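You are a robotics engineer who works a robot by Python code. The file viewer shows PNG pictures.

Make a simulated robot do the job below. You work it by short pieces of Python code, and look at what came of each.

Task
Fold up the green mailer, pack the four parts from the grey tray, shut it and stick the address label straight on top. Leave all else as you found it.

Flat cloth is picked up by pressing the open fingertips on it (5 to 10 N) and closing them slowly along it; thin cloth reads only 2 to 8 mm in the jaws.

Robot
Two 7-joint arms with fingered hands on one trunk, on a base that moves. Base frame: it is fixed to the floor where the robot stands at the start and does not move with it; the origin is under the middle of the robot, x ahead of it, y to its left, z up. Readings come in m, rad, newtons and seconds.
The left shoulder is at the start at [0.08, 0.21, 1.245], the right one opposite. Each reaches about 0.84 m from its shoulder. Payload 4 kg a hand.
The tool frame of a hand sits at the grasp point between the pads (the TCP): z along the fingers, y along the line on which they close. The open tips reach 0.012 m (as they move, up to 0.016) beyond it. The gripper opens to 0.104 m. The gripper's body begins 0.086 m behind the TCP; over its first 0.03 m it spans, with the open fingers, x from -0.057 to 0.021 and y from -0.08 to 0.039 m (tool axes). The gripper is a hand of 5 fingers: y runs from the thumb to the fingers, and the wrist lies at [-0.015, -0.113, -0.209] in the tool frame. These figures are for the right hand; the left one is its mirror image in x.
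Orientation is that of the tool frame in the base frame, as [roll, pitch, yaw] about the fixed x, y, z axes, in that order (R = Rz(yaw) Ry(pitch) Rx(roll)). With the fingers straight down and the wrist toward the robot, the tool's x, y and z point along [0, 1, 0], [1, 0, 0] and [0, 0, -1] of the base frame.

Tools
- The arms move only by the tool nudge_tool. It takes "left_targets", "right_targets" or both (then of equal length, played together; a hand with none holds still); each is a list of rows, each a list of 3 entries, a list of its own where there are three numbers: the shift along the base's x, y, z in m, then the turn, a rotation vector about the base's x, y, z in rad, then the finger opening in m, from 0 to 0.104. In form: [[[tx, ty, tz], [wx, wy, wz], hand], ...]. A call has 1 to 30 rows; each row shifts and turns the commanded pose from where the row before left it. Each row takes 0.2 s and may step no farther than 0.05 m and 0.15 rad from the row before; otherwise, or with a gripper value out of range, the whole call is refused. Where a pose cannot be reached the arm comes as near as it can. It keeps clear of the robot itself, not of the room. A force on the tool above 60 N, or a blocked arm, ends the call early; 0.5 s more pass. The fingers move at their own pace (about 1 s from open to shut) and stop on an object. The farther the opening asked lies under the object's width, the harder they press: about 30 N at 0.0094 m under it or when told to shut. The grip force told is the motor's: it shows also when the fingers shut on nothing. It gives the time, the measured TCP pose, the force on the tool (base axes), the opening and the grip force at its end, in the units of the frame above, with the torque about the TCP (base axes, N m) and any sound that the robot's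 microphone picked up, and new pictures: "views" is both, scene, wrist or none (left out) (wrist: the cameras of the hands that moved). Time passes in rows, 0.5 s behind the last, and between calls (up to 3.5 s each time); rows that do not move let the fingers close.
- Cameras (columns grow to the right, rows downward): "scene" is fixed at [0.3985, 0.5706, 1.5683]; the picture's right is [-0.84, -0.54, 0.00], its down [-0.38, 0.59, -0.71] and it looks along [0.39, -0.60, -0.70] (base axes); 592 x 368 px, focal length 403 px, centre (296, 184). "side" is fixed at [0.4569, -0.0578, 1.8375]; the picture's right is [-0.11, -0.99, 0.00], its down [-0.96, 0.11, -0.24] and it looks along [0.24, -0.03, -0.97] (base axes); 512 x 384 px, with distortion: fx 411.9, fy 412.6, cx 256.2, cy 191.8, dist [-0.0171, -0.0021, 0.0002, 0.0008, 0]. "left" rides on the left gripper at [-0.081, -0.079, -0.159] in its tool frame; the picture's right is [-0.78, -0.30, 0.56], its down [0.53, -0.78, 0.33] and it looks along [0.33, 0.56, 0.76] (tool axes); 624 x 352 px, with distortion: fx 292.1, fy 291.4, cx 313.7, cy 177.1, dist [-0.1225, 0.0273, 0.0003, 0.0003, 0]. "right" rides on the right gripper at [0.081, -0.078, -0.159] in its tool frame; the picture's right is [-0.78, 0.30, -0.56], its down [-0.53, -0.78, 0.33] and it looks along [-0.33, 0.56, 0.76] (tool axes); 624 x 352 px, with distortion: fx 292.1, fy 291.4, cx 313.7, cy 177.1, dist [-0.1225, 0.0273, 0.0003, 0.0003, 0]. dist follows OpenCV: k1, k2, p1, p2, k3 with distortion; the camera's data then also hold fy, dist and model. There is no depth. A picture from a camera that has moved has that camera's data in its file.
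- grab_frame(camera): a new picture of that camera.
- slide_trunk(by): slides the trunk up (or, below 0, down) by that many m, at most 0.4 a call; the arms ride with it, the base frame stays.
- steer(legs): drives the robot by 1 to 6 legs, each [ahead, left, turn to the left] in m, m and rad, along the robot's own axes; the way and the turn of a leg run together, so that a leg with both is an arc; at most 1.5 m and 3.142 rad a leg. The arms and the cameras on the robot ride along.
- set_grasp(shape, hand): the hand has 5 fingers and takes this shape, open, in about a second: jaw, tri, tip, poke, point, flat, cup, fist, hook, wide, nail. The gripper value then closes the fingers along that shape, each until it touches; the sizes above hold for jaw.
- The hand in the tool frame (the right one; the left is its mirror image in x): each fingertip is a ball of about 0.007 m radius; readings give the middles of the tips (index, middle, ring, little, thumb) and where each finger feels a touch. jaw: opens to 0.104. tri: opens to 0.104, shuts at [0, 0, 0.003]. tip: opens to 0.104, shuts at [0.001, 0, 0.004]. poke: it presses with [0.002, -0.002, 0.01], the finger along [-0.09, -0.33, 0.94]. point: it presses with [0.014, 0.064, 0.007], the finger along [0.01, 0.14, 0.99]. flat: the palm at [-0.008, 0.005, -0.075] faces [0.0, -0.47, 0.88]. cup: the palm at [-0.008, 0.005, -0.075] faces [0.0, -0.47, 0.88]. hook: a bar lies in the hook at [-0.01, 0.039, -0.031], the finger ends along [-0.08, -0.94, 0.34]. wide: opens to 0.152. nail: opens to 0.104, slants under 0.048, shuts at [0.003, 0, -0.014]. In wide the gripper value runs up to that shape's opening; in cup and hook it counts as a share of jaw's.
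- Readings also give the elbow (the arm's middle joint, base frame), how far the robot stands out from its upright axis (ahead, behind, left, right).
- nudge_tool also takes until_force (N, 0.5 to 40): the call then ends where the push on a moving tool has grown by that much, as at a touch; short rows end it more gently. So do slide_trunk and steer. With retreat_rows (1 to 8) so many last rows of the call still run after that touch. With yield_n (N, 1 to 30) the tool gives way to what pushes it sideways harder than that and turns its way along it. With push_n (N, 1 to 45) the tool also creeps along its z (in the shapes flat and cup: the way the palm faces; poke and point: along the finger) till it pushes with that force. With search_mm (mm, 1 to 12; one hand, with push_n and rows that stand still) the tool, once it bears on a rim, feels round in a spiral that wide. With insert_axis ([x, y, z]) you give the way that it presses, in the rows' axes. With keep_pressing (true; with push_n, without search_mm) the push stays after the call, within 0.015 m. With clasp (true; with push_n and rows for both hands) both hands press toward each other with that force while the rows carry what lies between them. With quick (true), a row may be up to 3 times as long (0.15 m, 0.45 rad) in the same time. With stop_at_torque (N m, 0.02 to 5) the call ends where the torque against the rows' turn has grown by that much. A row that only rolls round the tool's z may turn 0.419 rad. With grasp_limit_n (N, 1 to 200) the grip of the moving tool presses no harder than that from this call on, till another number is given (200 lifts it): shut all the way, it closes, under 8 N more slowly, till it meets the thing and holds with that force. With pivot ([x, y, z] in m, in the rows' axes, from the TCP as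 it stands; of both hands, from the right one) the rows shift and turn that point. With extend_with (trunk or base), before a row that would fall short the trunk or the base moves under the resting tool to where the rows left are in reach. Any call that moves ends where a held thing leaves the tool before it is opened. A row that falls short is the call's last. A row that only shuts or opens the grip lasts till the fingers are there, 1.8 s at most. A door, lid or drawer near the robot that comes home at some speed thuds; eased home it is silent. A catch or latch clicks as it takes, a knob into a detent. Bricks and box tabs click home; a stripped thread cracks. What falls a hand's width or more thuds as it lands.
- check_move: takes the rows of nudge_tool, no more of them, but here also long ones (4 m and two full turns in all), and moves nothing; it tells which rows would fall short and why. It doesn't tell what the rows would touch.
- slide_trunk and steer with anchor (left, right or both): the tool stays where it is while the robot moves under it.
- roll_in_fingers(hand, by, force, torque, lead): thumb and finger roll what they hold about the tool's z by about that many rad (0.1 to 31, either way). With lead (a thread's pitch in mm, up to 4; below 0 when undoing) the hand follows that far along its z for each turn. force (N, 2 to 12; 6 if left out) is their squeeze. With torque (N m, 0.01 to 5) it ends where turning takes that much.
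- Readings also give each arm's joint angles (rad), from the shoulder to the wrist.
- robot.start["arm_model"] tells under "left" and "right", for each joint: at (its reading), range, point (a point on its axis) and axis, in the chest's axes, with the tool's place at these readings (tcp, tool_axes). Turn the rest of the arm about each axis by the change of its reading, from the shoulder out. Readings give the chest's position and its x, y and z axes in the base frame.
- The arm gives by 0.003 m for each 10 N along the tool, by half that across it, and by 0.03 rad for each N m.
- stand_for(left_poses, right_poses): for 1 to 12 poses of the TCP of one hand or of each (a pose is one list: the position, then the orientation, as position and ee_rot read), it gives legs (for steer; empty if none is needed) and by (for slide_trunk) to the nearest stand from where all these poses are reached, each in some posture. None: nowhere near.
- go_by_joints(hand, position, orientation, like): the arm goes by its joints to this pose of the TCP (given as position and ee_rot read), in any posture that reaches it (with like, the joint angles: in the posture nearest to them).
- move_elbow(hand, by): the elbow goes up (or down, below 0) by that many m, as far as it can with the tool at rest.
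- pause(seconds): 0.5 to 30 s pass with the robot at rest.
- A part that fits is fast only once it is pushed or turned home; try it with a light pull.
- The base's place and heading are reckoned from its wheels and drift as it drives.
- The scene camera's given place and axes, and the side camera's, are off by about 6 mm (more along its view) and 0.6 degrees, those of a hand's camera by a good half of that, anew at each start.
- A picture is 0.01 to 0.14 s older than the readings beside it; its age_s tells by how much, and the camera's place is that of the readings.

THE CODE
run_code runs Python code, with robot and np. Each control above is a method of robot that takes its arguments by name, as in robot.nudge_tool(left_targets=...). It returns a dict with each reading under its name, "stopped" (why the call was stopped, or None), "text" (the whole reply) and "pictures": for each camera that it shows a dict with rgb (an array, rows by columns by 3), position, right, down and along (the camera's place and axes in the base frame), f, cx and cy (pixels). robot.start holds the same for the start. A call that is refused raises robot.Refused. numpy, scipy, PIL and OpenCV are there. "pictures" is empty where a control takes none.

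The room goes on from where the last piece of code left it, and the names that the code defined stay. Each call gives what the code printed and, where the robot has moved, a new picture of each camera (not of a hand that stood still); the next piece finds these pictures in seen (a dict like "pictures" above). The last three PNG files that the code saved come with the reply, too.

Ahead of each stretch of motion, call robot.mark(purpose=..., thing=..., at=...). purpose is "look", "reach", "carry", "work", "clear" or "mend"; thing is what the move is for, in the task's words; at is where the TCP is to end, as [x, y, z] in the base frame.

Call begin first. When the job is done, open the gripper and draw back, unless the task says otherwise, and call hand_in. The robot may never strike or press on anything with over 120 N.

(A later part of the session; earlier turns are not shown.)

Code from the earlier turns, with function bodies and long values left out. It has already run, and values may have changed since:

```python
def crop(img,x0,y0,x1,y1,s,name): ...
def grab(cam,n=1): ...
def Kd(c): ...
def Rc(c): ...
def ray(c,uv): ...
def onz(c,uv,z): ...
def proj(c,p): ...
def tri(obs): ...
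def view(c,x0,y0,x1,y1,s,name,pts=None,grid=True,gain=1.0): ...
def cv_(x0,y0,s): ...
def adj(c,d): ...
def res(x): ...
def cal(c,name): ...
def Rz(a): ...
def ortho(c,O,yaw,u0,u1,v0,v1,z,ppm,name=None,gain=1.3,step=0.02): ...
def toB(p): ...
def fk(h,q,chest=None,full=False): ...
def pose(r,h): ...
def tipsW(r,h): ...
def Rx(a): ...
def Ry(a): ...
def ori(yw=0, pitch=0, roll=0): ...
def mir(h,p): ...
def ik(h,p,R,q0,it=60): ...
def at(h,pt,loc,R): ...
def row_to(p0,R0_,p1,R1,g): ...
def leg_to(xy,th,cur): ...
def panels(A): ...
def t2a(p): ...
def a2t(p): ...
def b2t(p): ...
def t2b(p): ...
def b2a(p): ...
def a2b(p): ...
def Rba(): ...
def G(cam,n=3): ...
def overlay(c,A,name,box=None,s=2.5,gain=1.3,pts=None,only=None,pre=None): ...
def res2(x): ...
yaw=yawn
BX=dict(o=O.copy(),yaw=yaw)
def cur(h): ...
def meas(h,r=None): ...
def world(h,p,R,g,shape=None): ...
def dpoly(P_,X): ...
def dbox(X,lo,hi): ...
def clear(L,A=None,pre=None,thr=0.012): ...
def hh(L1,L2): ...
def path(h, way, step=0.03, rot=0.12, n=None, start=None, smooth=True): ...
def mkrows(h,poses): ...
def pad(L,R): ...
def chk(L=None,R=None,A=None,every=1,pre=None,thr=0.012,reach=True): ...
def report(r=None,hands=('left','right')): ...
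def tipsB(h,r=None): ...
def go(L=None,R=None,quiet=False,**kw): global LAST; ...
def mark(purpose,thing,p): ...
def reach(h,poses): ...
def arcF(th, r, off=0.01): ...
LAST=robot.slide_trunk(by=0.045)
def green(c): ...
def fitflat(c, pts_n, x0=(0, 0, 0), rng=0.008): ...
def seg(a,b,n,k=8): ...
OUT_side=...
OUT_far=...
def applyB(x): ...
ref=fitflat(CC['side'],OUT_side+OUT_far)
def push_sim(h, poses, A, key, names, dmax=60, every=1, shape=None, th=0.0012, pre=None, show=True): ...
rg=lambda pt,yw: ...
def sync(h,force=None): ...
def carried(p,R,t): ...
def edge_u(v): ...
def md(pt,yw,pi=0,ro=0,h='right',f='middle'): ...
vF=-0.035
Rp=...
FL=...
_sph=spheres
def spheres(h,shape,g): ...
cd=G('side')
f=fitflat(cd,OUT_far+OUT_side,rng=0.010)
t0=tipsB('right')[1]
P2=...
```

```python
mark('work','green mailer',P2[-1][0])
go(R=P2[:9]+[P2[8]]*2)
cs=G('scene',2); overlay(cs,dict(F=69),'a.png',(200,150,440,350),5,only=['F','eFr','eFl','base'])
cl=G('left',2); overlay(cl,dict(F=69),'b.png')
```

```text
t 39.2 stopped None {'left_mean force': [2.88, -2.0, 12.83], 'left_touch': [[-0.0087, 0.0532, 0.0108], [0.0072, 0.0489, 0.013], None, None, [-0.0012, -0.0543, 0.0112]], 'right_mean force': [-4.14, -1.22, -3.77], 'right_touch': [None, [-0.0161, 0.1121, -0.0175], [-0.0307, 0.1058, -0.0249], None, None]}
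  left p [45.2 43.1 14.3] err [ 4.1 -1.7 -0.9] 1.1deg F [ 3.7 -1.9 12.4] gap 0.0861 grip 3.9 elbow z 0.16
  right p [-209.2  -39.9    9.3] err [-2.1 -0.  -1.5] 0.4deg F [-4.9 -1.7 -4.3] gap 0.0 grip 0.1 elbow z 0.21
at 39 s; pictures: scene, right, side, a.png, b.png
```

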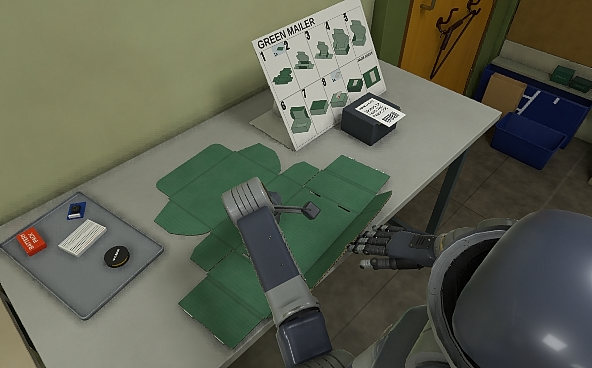

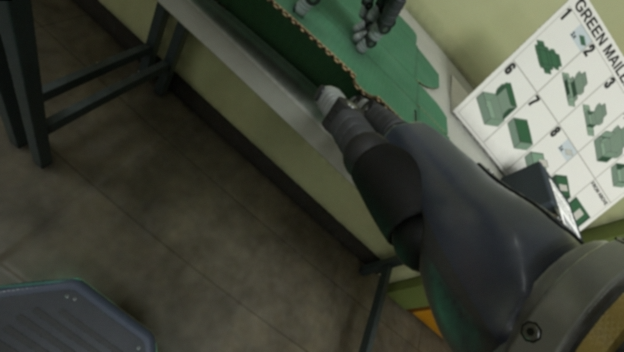

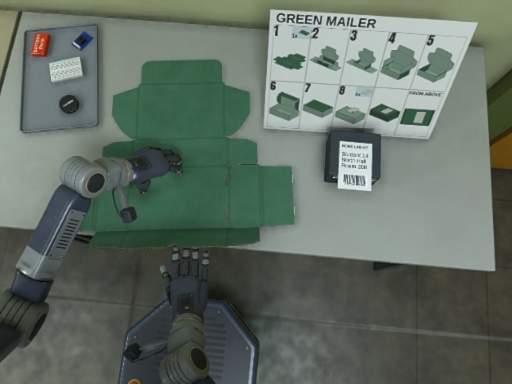

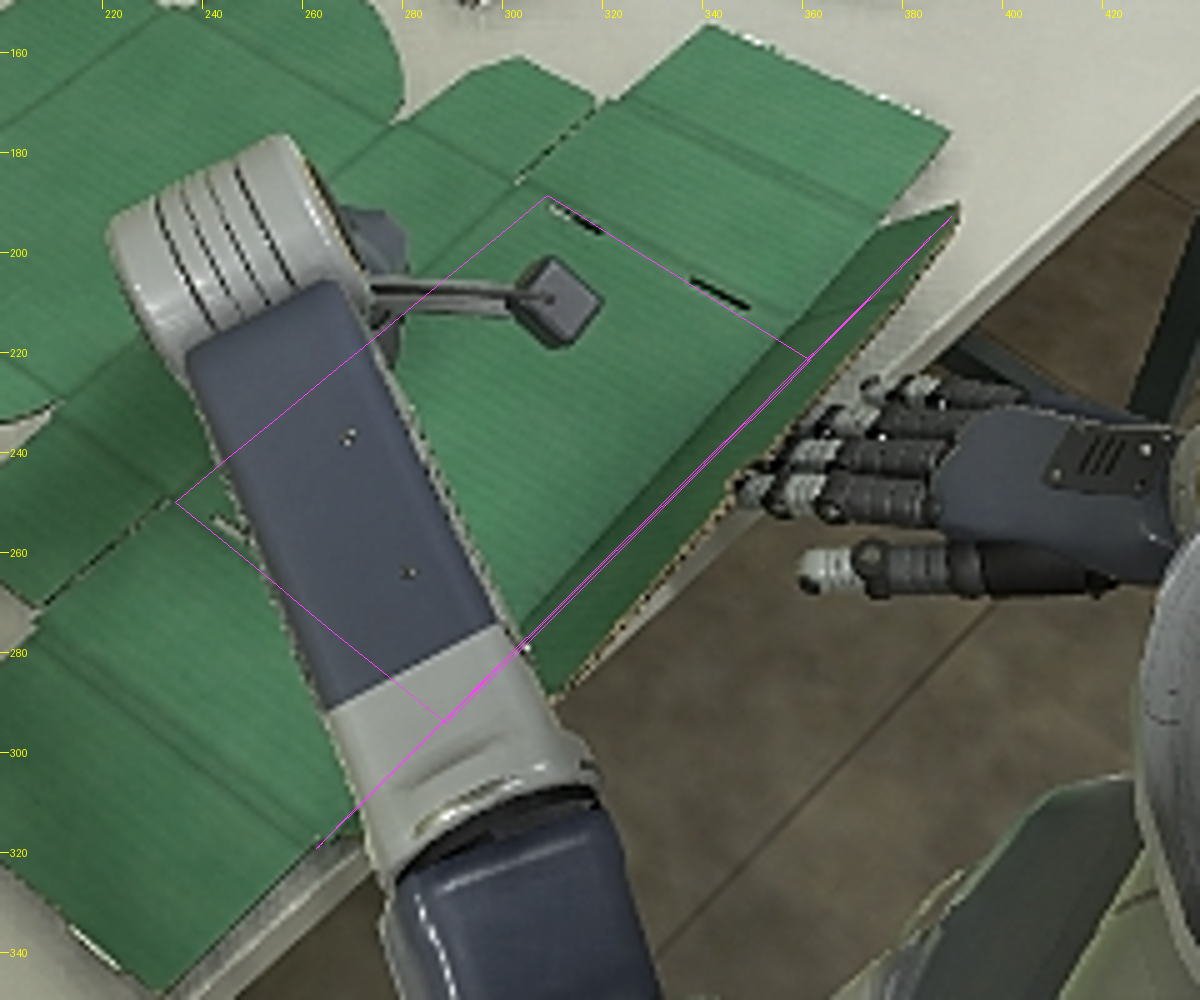

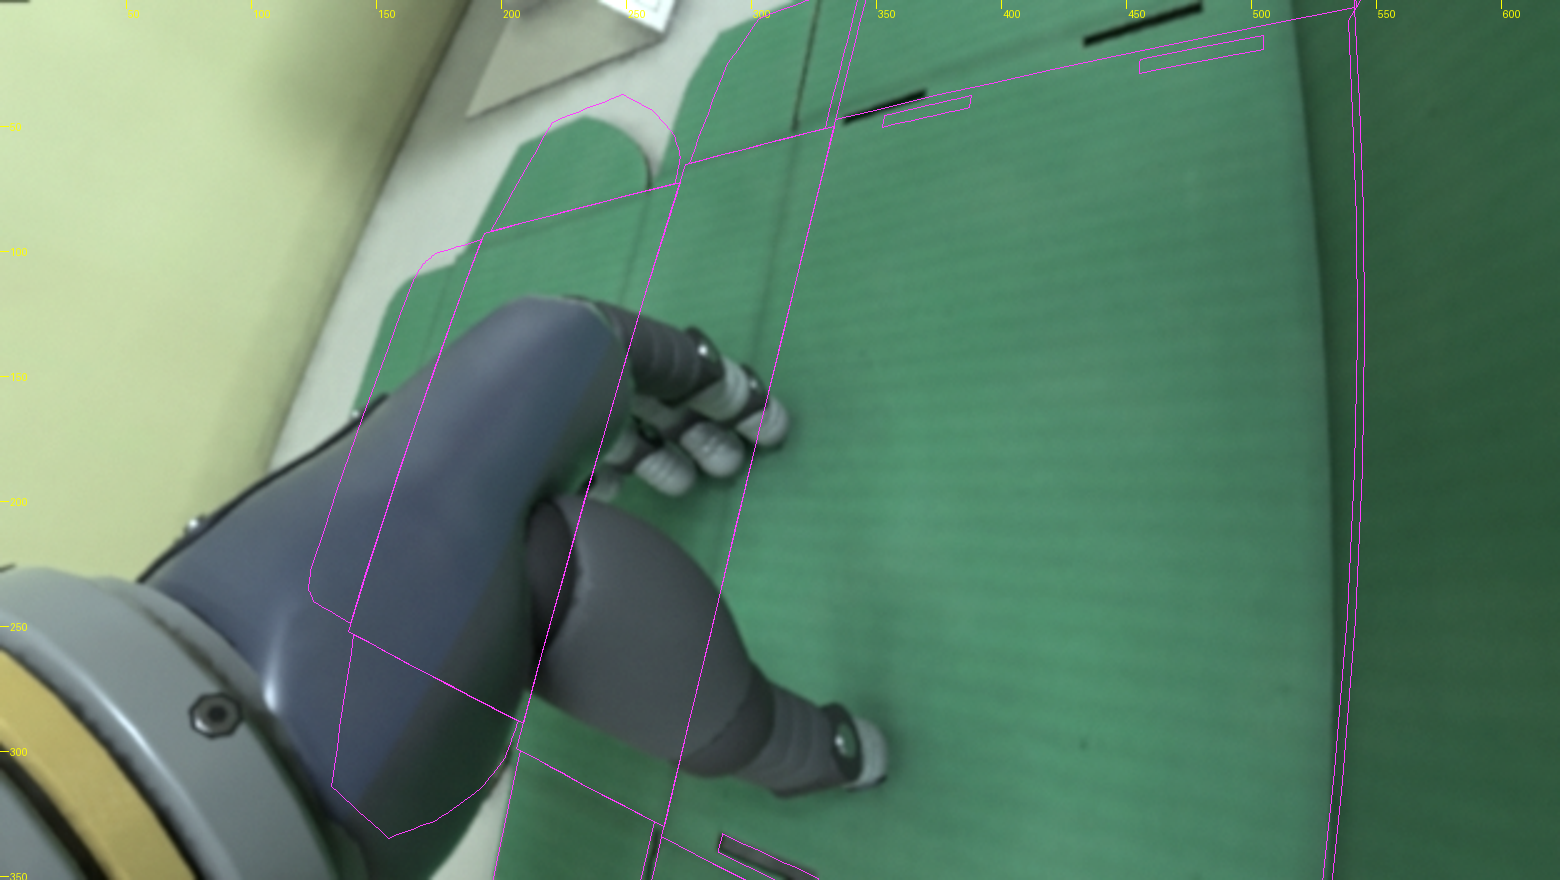

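```python
sync('left'); p,R=cur('left')
go(L=[(p,R,0.085)]*6,push_n=26,keep_pressing=True)
cd=G('side'); f=fitflat(cd,OUT_far,x0=(0.012,0,0.06),rng=0.014); f=fitflat(cd,OUT_far+OUT_side,x0=f[0],rng=0.008); print(f); applyB(f[0]-ref[0]); print(toB(BX['o']),np.degrees(BX['yaw']-yaw)); print(tipsB('right'),tipsB('left'))
cs=G('scene',2); overlay(cs,dict(F=55),'a.png',(200,150,440,350),5,only=['F','eFr','eFl','base','Sr','Ir'])
cl=G('left',2); overlay(cl,dict(F=55),'b.png')
```

```text
t 41.0 stopped None {'left_mean force': [0.91, -0.19, 21.99], 'left_touch': [[-0.0101, 0.0514, 0.0107], [0.0081, 0.0479, 0.0117], None, None, [-0.001, -0.0546, 0.0106]], 'right_mean force': [-3.39, -0.35, -3.79], 'right_touch': [None, [-0.014, 0.1146, -0.0202], None, None, None]}
  left p [45.2 43.6 10.2] err [ 0.1 -0.   6.6] 0.0deg F [ 0.8  0.3 24.3] gap 0.082 grip 1.4 elbow z 0.16
  right p [-209.7  -38.1   10.7] err [-2.7  1.8 -0.1] 0.3deg F [-4.2 -0.3 -2.9] gap 0.0 grip 0.1 elbow z 0.21
(array([ 0.0081, -0.0006,  0.06  ]), 61, 0.5451766469068302)
[-0.0324 -0.0104 -0.001 ] 6.779110423211878
[[-0.1295 -0.003   0.0471]
 [-0.1163 -0.0241  0.0467]
 [-0.1224 -0.0474  0.0482]
 [-0.1446 -0.0717  0.0571]
 [-0.1744  0.0223  0.0644]] [[ 0.0613 -0.001   0.0066]
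 [ 0.0746  0.0085  0.0077]
 [ 0.0906  0.0168  0.0113]
 [ 0.1031  0.0238  0.0263]
 [ 0.015   0.0847  0.008 ]]
at 41 s; pictures: scene, left, side, a.png, b.png
```

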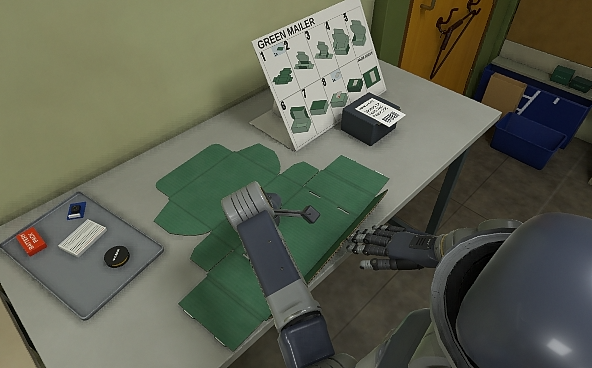

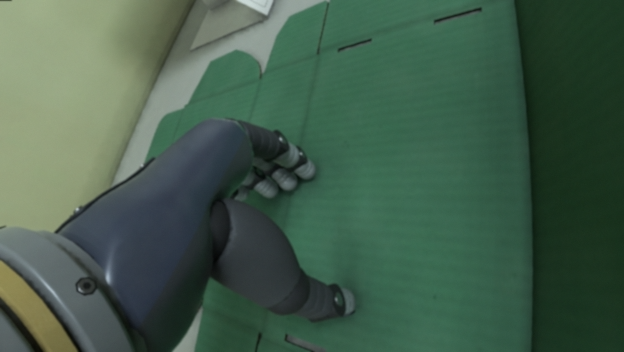

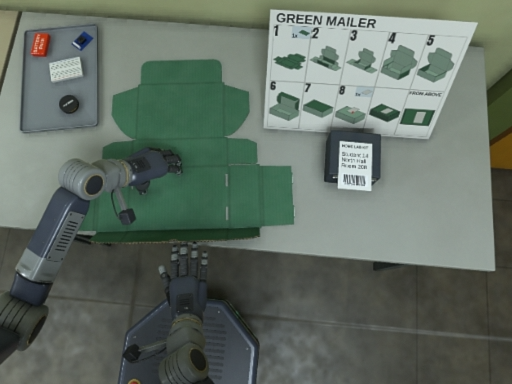

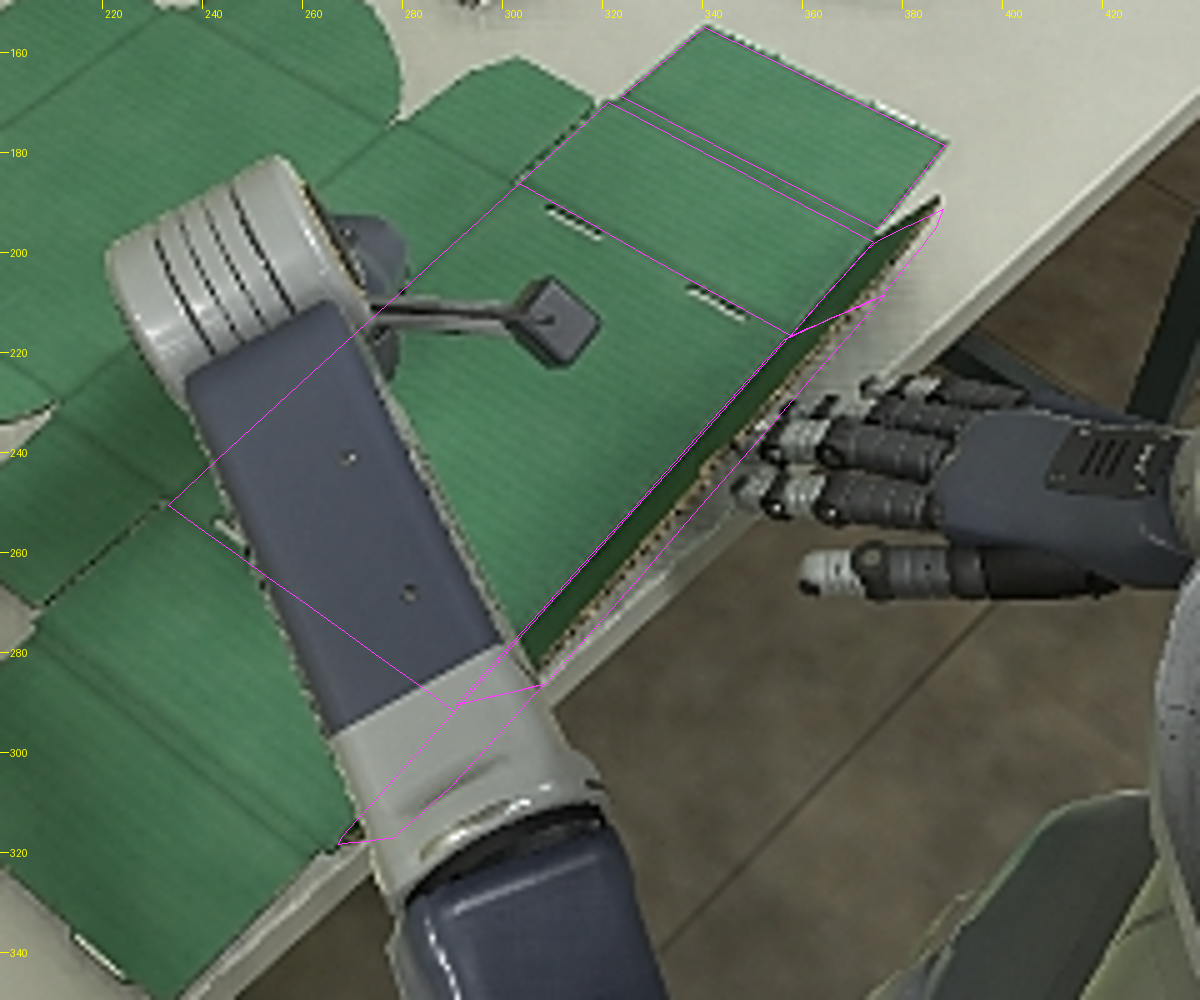

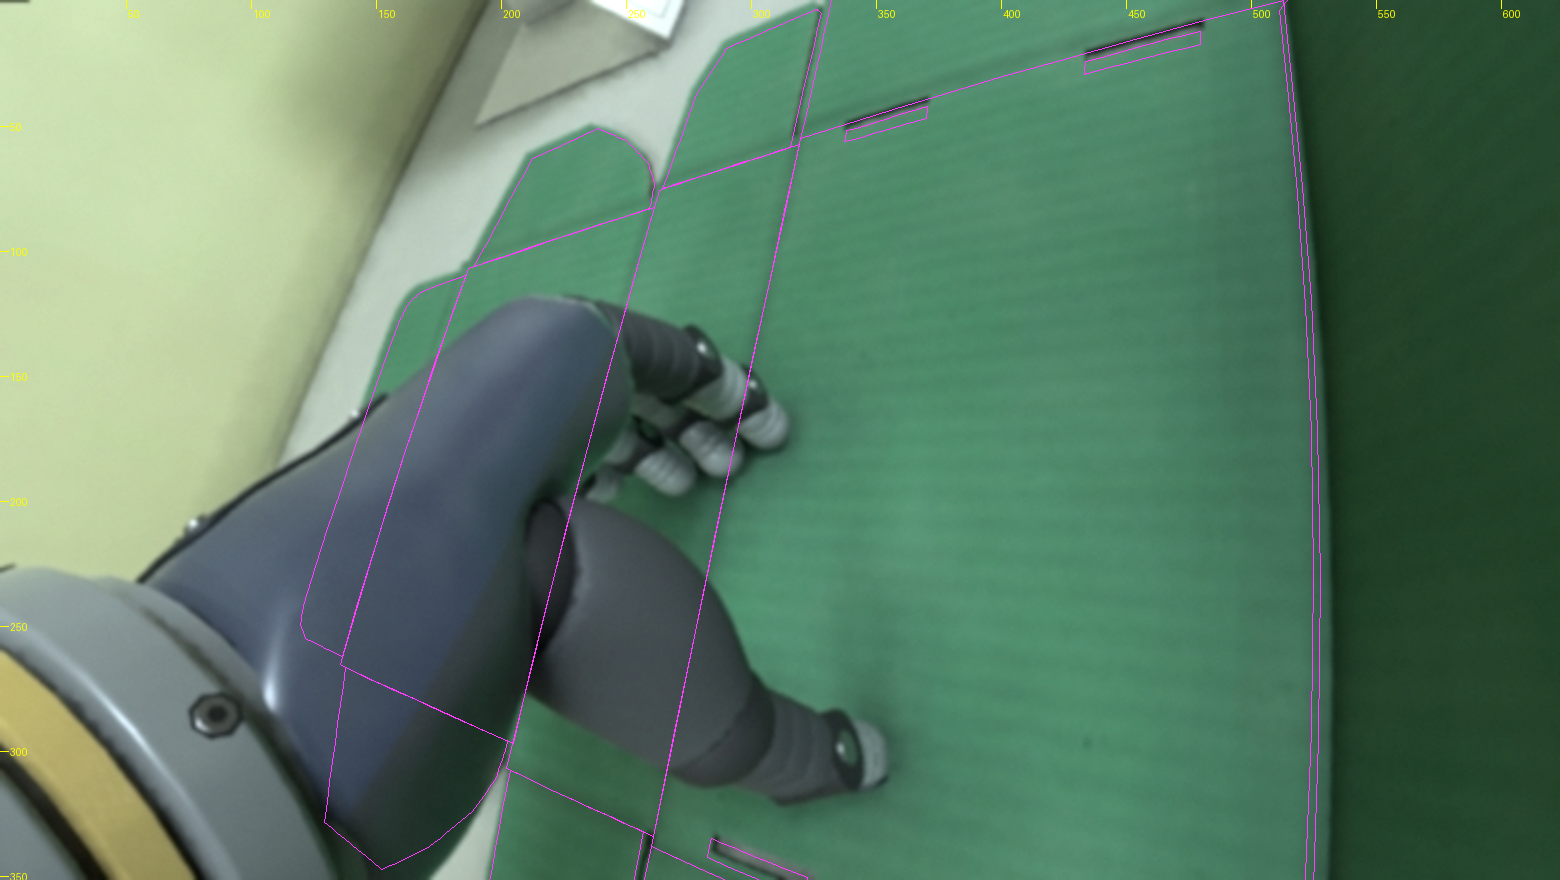

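```python
P2=path('right',[md(arcF(t,r_,0.009)+[0,v,0],yw,pi) for t,r_,v,yw,pi in((75,0.058,-0.016,5,7),(88,0.057,-0.008,7,4),(100,0.056,-0.002,8,2),(112,0.056,0.0,9,0),(124,0.056,0.0,10,0))],step=0.011)
push_sim('right',P2,dict(F=55),'F',['F','eFr']); print(hh(world('left',*cur('left'),0.085),world('right',*P2[-1])))
mark('work','green mailer',P2[-1][0])
go(R=P2+[P2[-1]]*2); print(tipsB('right'))
cd=G('side'); f=fitflat(cd,OUT_far+OUT_side,rng=0.010); print(f); applyB(f[0]-ref[0])
cs=G('scene',2); overlay(cs,dict(F=120),'a.png',(200,150,440,350),5,only=['F','eFr','eFl','base','Sr','Ir'])
overlay(cd,dict(F=120),'b.png',(60,140,310,290),5,only=['F','eFr','eFl','base','Sr','Ir'])
```

```text
0 F 67.0 {'index': 10, 'middle': 0, 'ring': 4} {}
1 F 75.0 {'index': 11, 'middle': 0, 'ring': 5} {}
2 F 84.0 {'middle': 0, 'ring': 5} {}
3 F 93.0 {'middle': 0, 'ring': 5} {}
4 F 103.0 {'middle': 0, 'ring': 5} {}
5 F 113.0 {'middle': 0, 'ring': 5} {}
6 F 122.0 {'middle': 0, 'ring': 5} {}
cam-thumb 71
t 43.2 stopped None {'left_mean force': [0.53, -0.08, 25.28], 'left_touch': [[-0.0096, 0.0522, 0.0108], [0.0078, 0.0485, 0.0111], None, None, [-0.0017, -0.0535, 0.0111]], 'right_mean force': [-3.67, -0.54, 0.39], 'right_touch': [None, [-0.0141, 0.1143, -0.0193], None, None, None]}
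  left p [39.4 42.5 10.2] err [ 0.1 -0.2  6.6] 0.1deg F [ 1.  -1.  25.2] gap 0.0825 grip 0.4 elbow z 0.16
  right p [-163.2   -6.9   33. ] err [-2.3  0.8  2. ] 0.9deg F [-3.4  0.3  2.1] gap 0.0 grip 0.0 elbow z 0.15
[[-0.071   0.0214  0.0582]
 [-0.057   0.0028  0.0548]
 [-0.0604 -0.0223  0.0589]
 [-0.0794 -0.0481  0.0707]
 [-0.1154  0.0435  0.0804]]
(array([-0.0002,  0.0008,  0.0009]), 61, 0.5468938564298892)
at 43 s; pictures: scene, right, side, a.png, b.png
```

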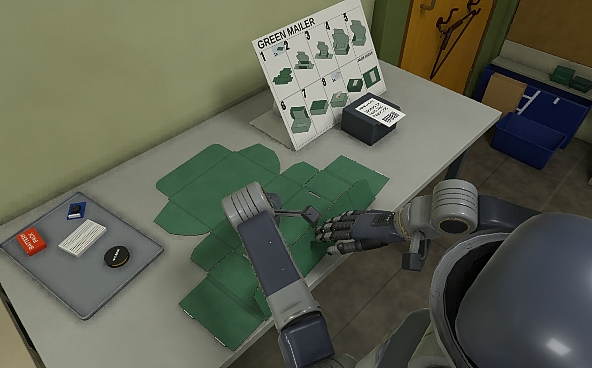

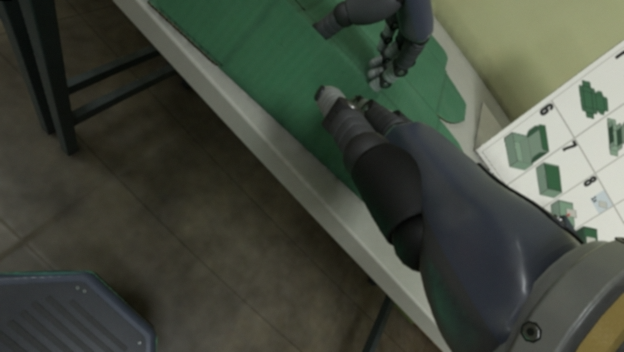

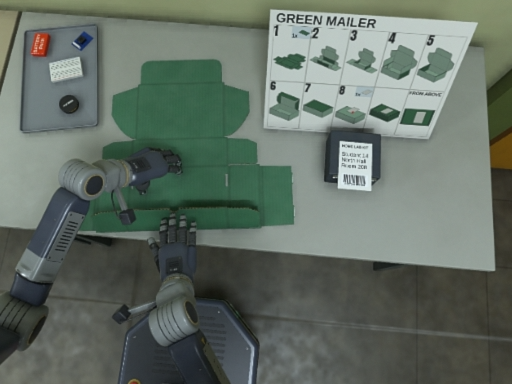

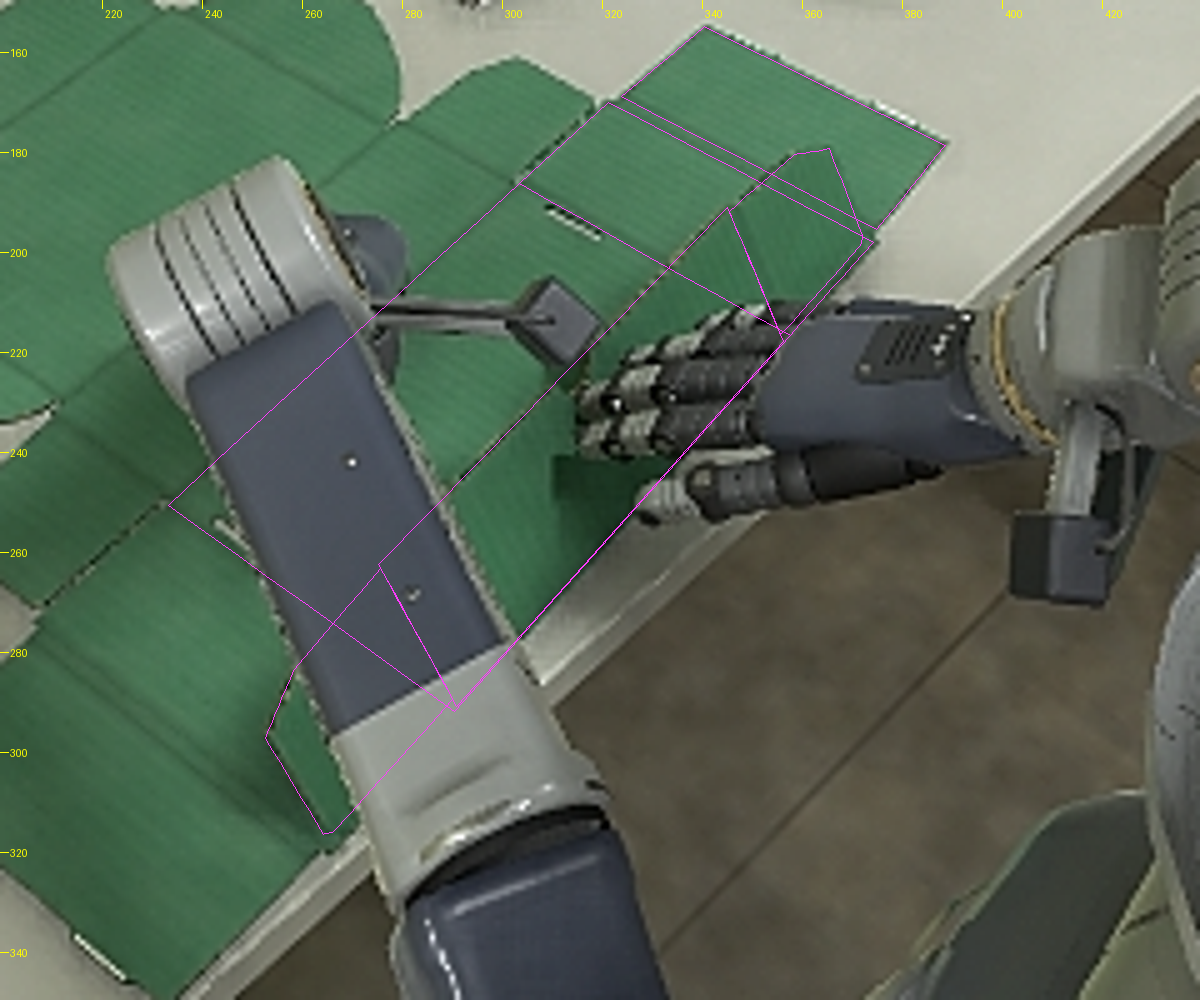

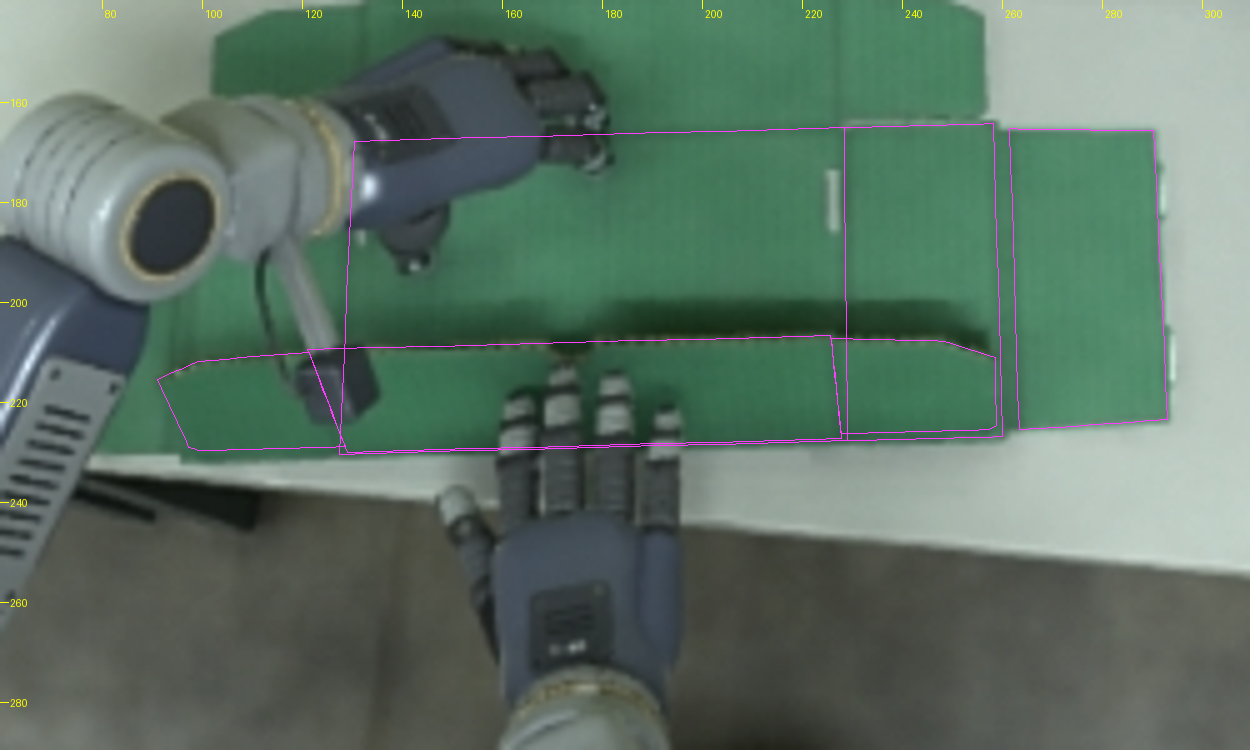

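```python
Rp=path('right',[md([-0.075,0,0.058],10),md([-0.100,-0.01,0.056],10),md([-0.118,-0.06,0.050],12)],step=0.018)
mark('reach','green mailer',Rp[-1][0])
go(R=Rp)
cs=G('scene',2);cd=G('side',2)
overlay(cs,dict(F=90),'a.png',(200,150,440,350),5,only=['F','eFr','eFl','base','Sr','Ir'])
overlay(cd,dict(F=90),'b.png',(60,140,310,290),5,only=['F','eFr','eFl','base','Sr','Ir'])
```

```text
t 45.0 stopped None {'left_touch': [[-0.0097, 0.0522, 0.0108], [0.0078, 0.0487, 0.0107], None, None, [-0.0026, -0.0537, 0.0112]], 'right_touch': [None, [-0.0152, 0.1153, -0.0205], None, None, None]}
  left p [39.4 42.5 10.2] err [ 0.2 -0.2  6.6] 0.1deg F [ 0.9  0.3 25.8] gap 0.0825 grip 0.5 elbow z 0.16
  right p [-225.2  -72.3   32.2] err [-1.8 -0.9  1.2] 0.3deg F [-0.9  0.2 -0.1] gap 0.0 grip 0.0 elbow z 0.20
at 45 s; pictures: scene, right, side, a.png, b.png
```

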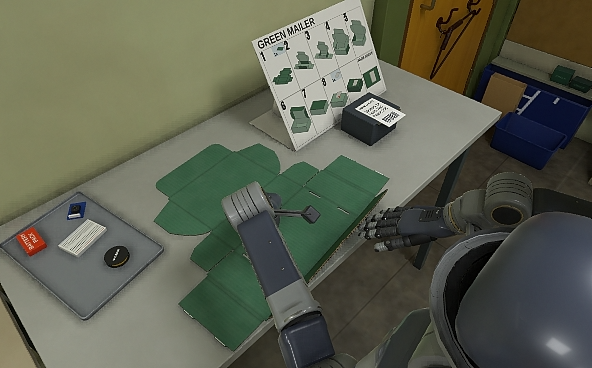

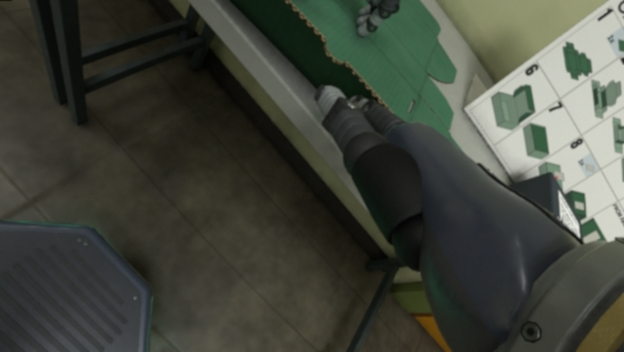

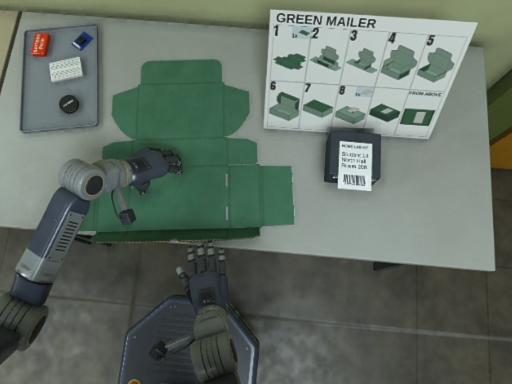

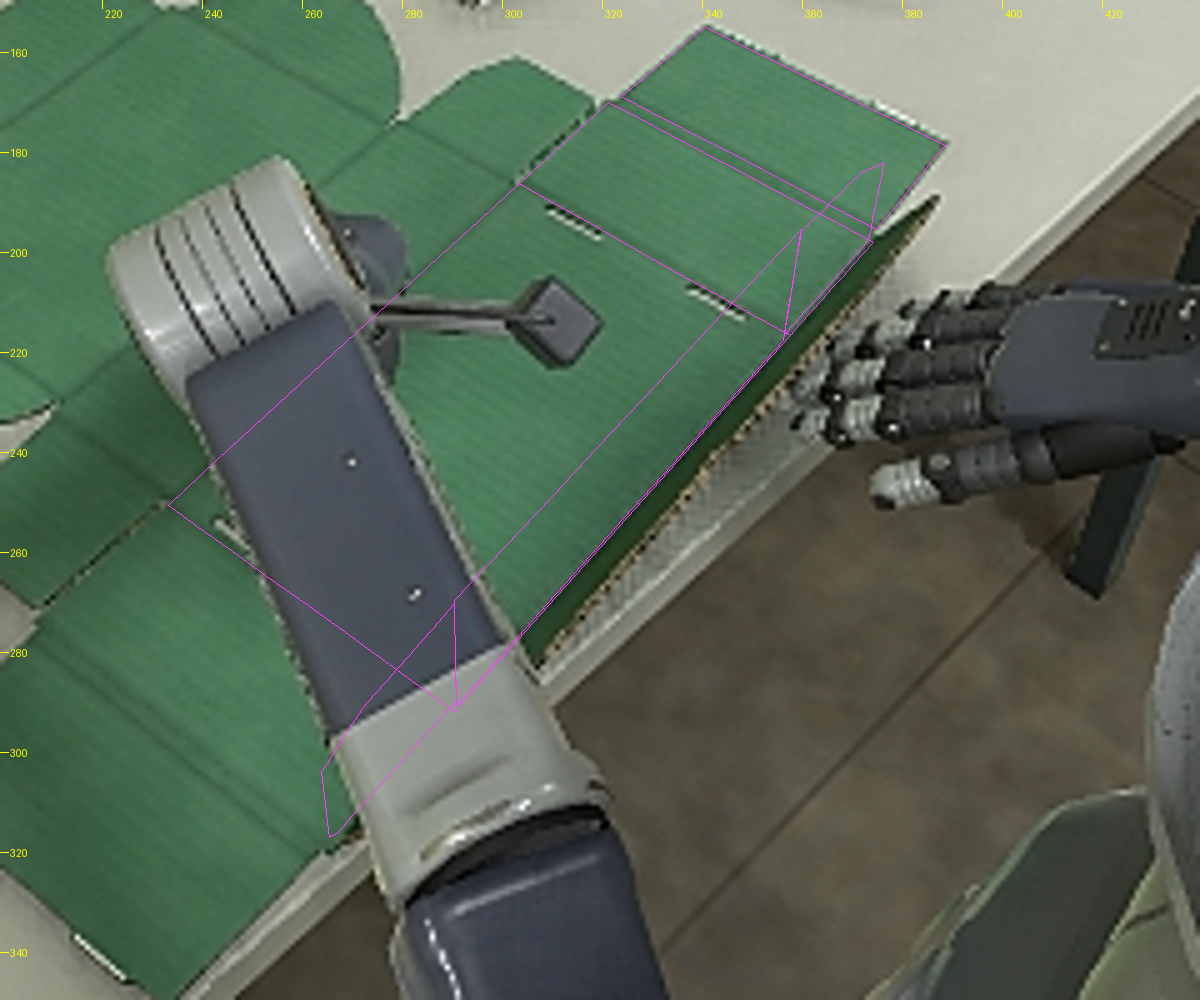

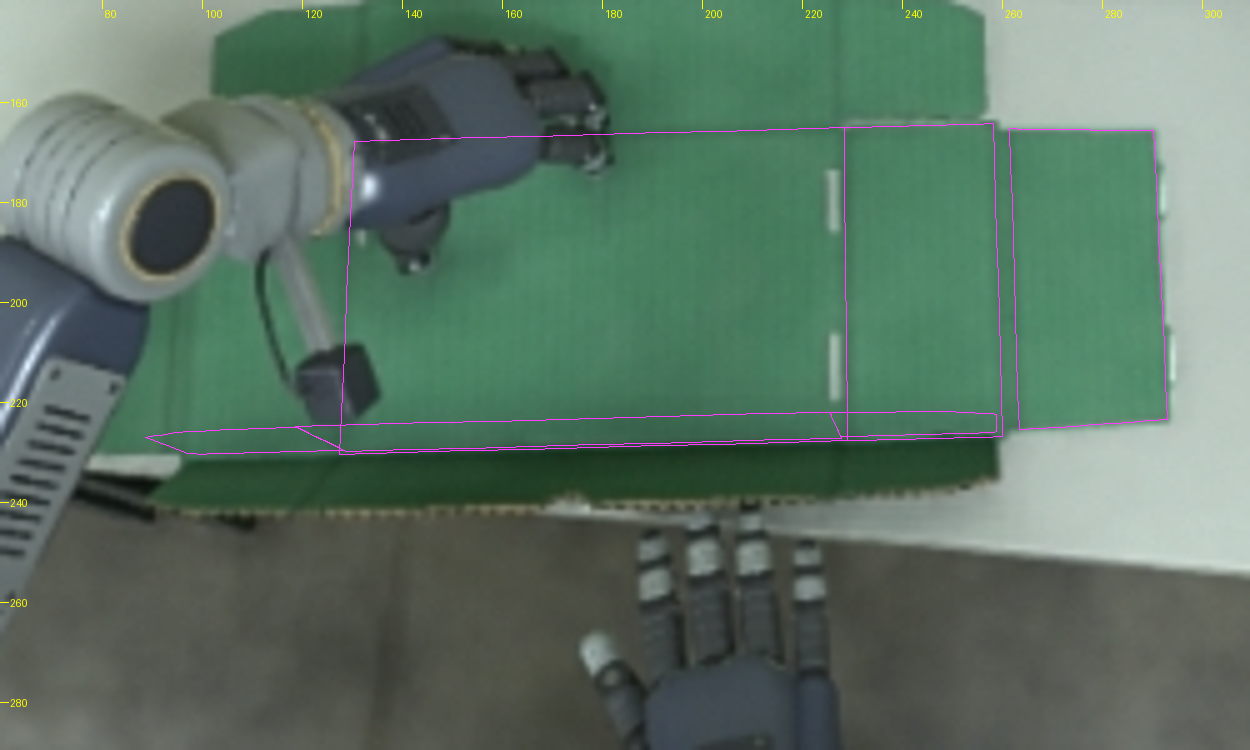

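```python
P2=path('right',[md(arcF(t,r_,0.009)+[0,v,0],yw,pi) for t,r_,v,yw,pi in((80,0.057,-0.05,11,0),(100,0.056,-0.04,10,0),(120,0.055,-0.035,10,0),(135,0.055,-0.035,10,-3))],step=0.016)
P3=path('right',[md(arcF(t,r_,0.008)+[0,v,0],yw,pi) for t,r_,v,yw,pi in((146,0.055,-0.035,10,-5),(157,0.055,-0.035,10,-6),(168,0.055,-0.035,10,-6))],step=0.006,start=P2[-1])
push_sim('right',P2+P3,dict(F=55),'F',['F','eFr'],every=2); 
Lw=world('left',*meas('left'),0.083)
print(hh(Lw,world('right',*P3[-1])),[clear(Lw,dict(F=a)) for a in(130,150,168)])
mark('work','green mailer',P3[-1][0])
go(R=P2); r=go(R=P3,until_force=7); print(tipsB('right'))
for i in range(3):
    LAST=robot.pause(seconds=1.5); print(LAST['clock'],Rba().T@LAST['right_mean force'])
cs=G('scene',2);cd=G('side',2)
overlay(cs,dict(F=165),'a.png',(200,150,440,350),5,only=['F','eFr','eFl','base','Sr','Ir'])
```

```text
0 F 72.0 {'middle': 0, 'ring': 2} {}
2 F 100.0 {'middle': 0, 'ring': 4} {}
4 F 133.0 {'middle': 0, 'ring': 6} {}
6 F 148.0 {'index': 11, 'middle': 0, 'ring': 6} {}
8 F 161.0 {'index': 9, 'middle': 0, 'ring': 6} {}
9 F 167.0 {'index': 8, 'middle': 0, 'ring': 6} {}
index-middle 78 [{'table': 'thumb 1', 'base': 'thumb -1', 'B': 'middle 0'}, {'table': 'thumb 1', 'base': 'thumb -1', 'B': 'middle 0'}, {'table': 'thumb 1', 'base': 'thumb -1', 'F': 'thumb 9', 'B': 'middle 0'}]
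t 46.5 stopped None {'left_touch': [[-0.01, 0.0521, 0.0117], [0.008, 0.0479, 0.0109], None, None, [-0.0019, -0.0539, 0.0106]], 'right_touch': [None, [-0.0131, 0.1141, -0.0198], None, None, None]}
  left p [39.4 42.5 10.2] err [ 0.2 -0.2  6.6] 0.1deg F [ 0.8  0.6 25.3] gap 0.0825 grip 0.1 elbow z 0.16
  right p [-155.4  -44.2   31. ] err [-2.3 -1.2  0.7] 0.7deg F [-2.1 -0.6  0.7] gap 0.0 grip 0.0 elbow z 0.15
t 47.7 stopped stopped in row 3 (right hand): the force on the tool changed by as much as was asked; the commanded pose now lies on the row's line, as far along as the tool got {'left_touch': [[-0.01, 0.0525, 0.0115], [0.0078, 0.05, 0.0111], None, None, [-0.0021, -0.0549, 0.0113]], 'right_touch': [None, [-0.0155, 0.115, -0.0206], None, None, None]}
  left p [39.7 42.8 10.2] err [0.5 0.1 6.6] 0.4deg F [ 2.4  0.1 24.5] gap 0.0824 grip 0.5 elbow z 0.16
  right p [-149.2  -43.1   29.3] err [-0.9  0.   0.8] 0.0deg F [-5.8  0.1  2.9] gap 0.0 grip 0.0 elbow z 0.15
[[-0.0553 -0.0144  0.0467]
 [-0.0398 -0.0346  0.0451]
 [-0.0446 -0.0581  0.0471]
 [-0.0625 -0.0836  0.0607]
 [-0.0979  0.008   0.0721]]
49.2 [-5.5239 -0.3095  3.3   ]
50.7 [-4.7655 -0.1432  3.49  ]
52.2 [-4.5182 -0.1017  3.9   ]
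at 52 s; pictures: scene, right, side, a.png
```

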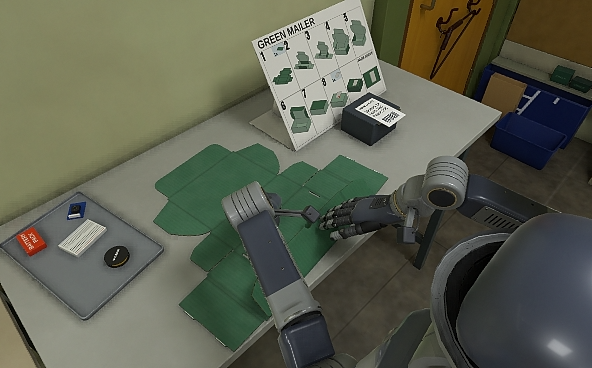

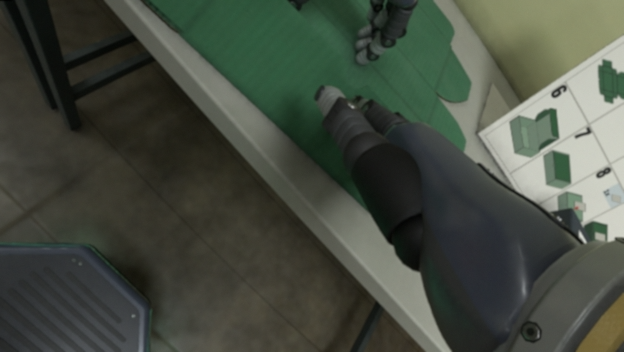

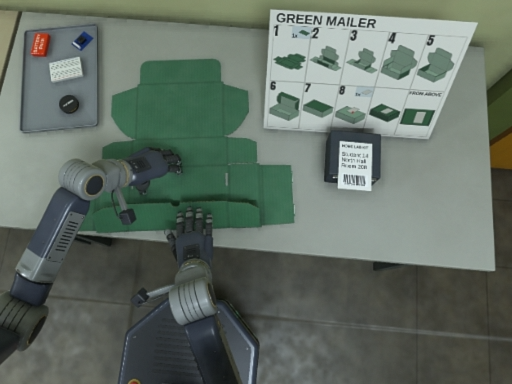

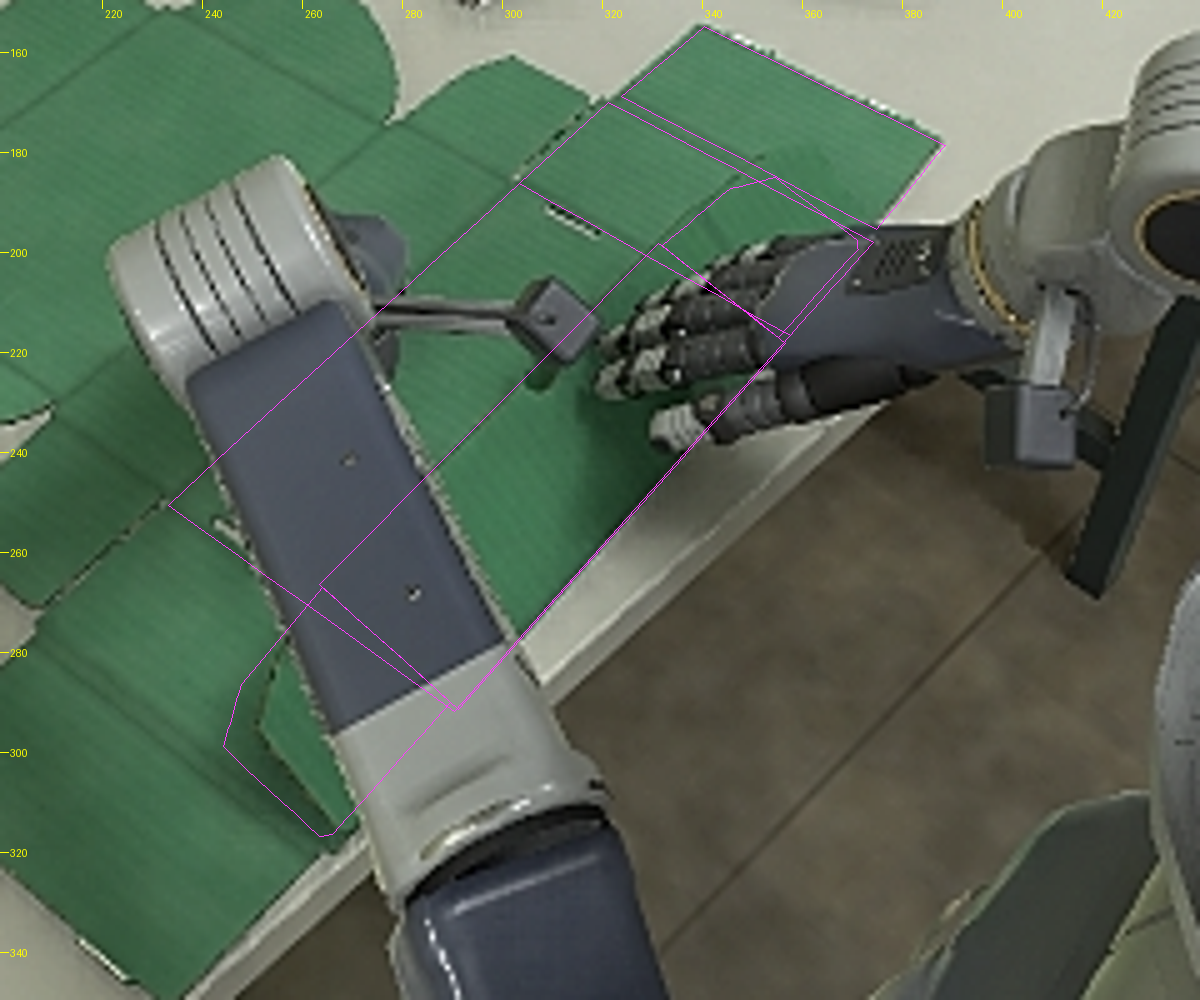

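```python
for i in range(3):
    LAST=robot.pause(seconds=4); print(LAST['clock'],Rba().T@LAST['right_mean force'])
sync('right')
Rp=path('right',[md(arcF(t,0.056,0.009)+[0,-0.036,0],10,0) for t in(125,110,95)],step=0.014)
go(R=Rp); LAST=robot.pause(seconds=2); print(LAST['clock'],Rba().T@LAST['right_mean force'],tipsB('right')[1])
Rp=path('right',[md(arcF(t,0.056,0.009)+[0,-0.045,0],10,0) for t in(78,)],step=0.014)
go(R=Rp); LAST=robot.pause(seconds=2); print(LAST['clock'],Rba().T@LAST['right_mean force'],tipsB('right')[1])
cd=G('side',2)
overlay(cd,dict(F=75),'b.png',(60,140,310,290),5,only=['F','eFr','eFl','base','Sr','Ir'])
```

```text
56.2 [-4.2249 -0.1264  3.61  ]
60.2 [-4.179  -0.1926  3.63  ]
64.2 [-4.4051 -0.132   3.17  ]
t 65.7 stopped None {'left_touch': [[-0.0096, 0.0521, 0.0116], [0.0091, 0.0479, 0.0103], None, None, [-0.0028, -0.0555, 0.0108]], 'right_touch': [None, [-0.0146, 0.1134, -0.0176], None, None, None]}
  left p [40.1 42.2 10.8] err [ 0.9 -0.6  7.2] 0.3deg F [ 1.  -0.1 26.6] gap 0.0824 grip 0.8 elbow z 0.16
  right p [-191.1  -44.5   32.9] err [-2.3 -0.7 -3.2] 0.7deg F [-1.3 -0.1  0.3] gap 0.0 grip 0.1 elbow z 0.17
67.7 [-1.2886 -0.0719 -0.22  ] [-0.085  -0.0364  0.0515]
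t 69.2 stopped None {'left_touch': [[-0.0109, 0.0518, 0.0104], [0.0081, 0.0477, 0.0115], None, None, [-0.0024, -0.0551, 0.0107]]}
  left p [40.1 42.2 10.8] err [ 0.9 -0.6  7.2] 0.3deg F [ 0.3  0.7 26.6] gap 0.0824 grip 0.2 elbow z 0.16
  right p [-204.5  -53.    28.1] err [ 0.7 -0.2 -4.3] 0.7deg F [ 0.6 -0.3  0. ] gap 0.0 grip 0.0 elbow z 0.18
71.2 [0.0247 0.0624 0.06  ] [-0.0975 -0.0446  0.0457]
at 71 s; pictures: scene, right, side, b.png
```

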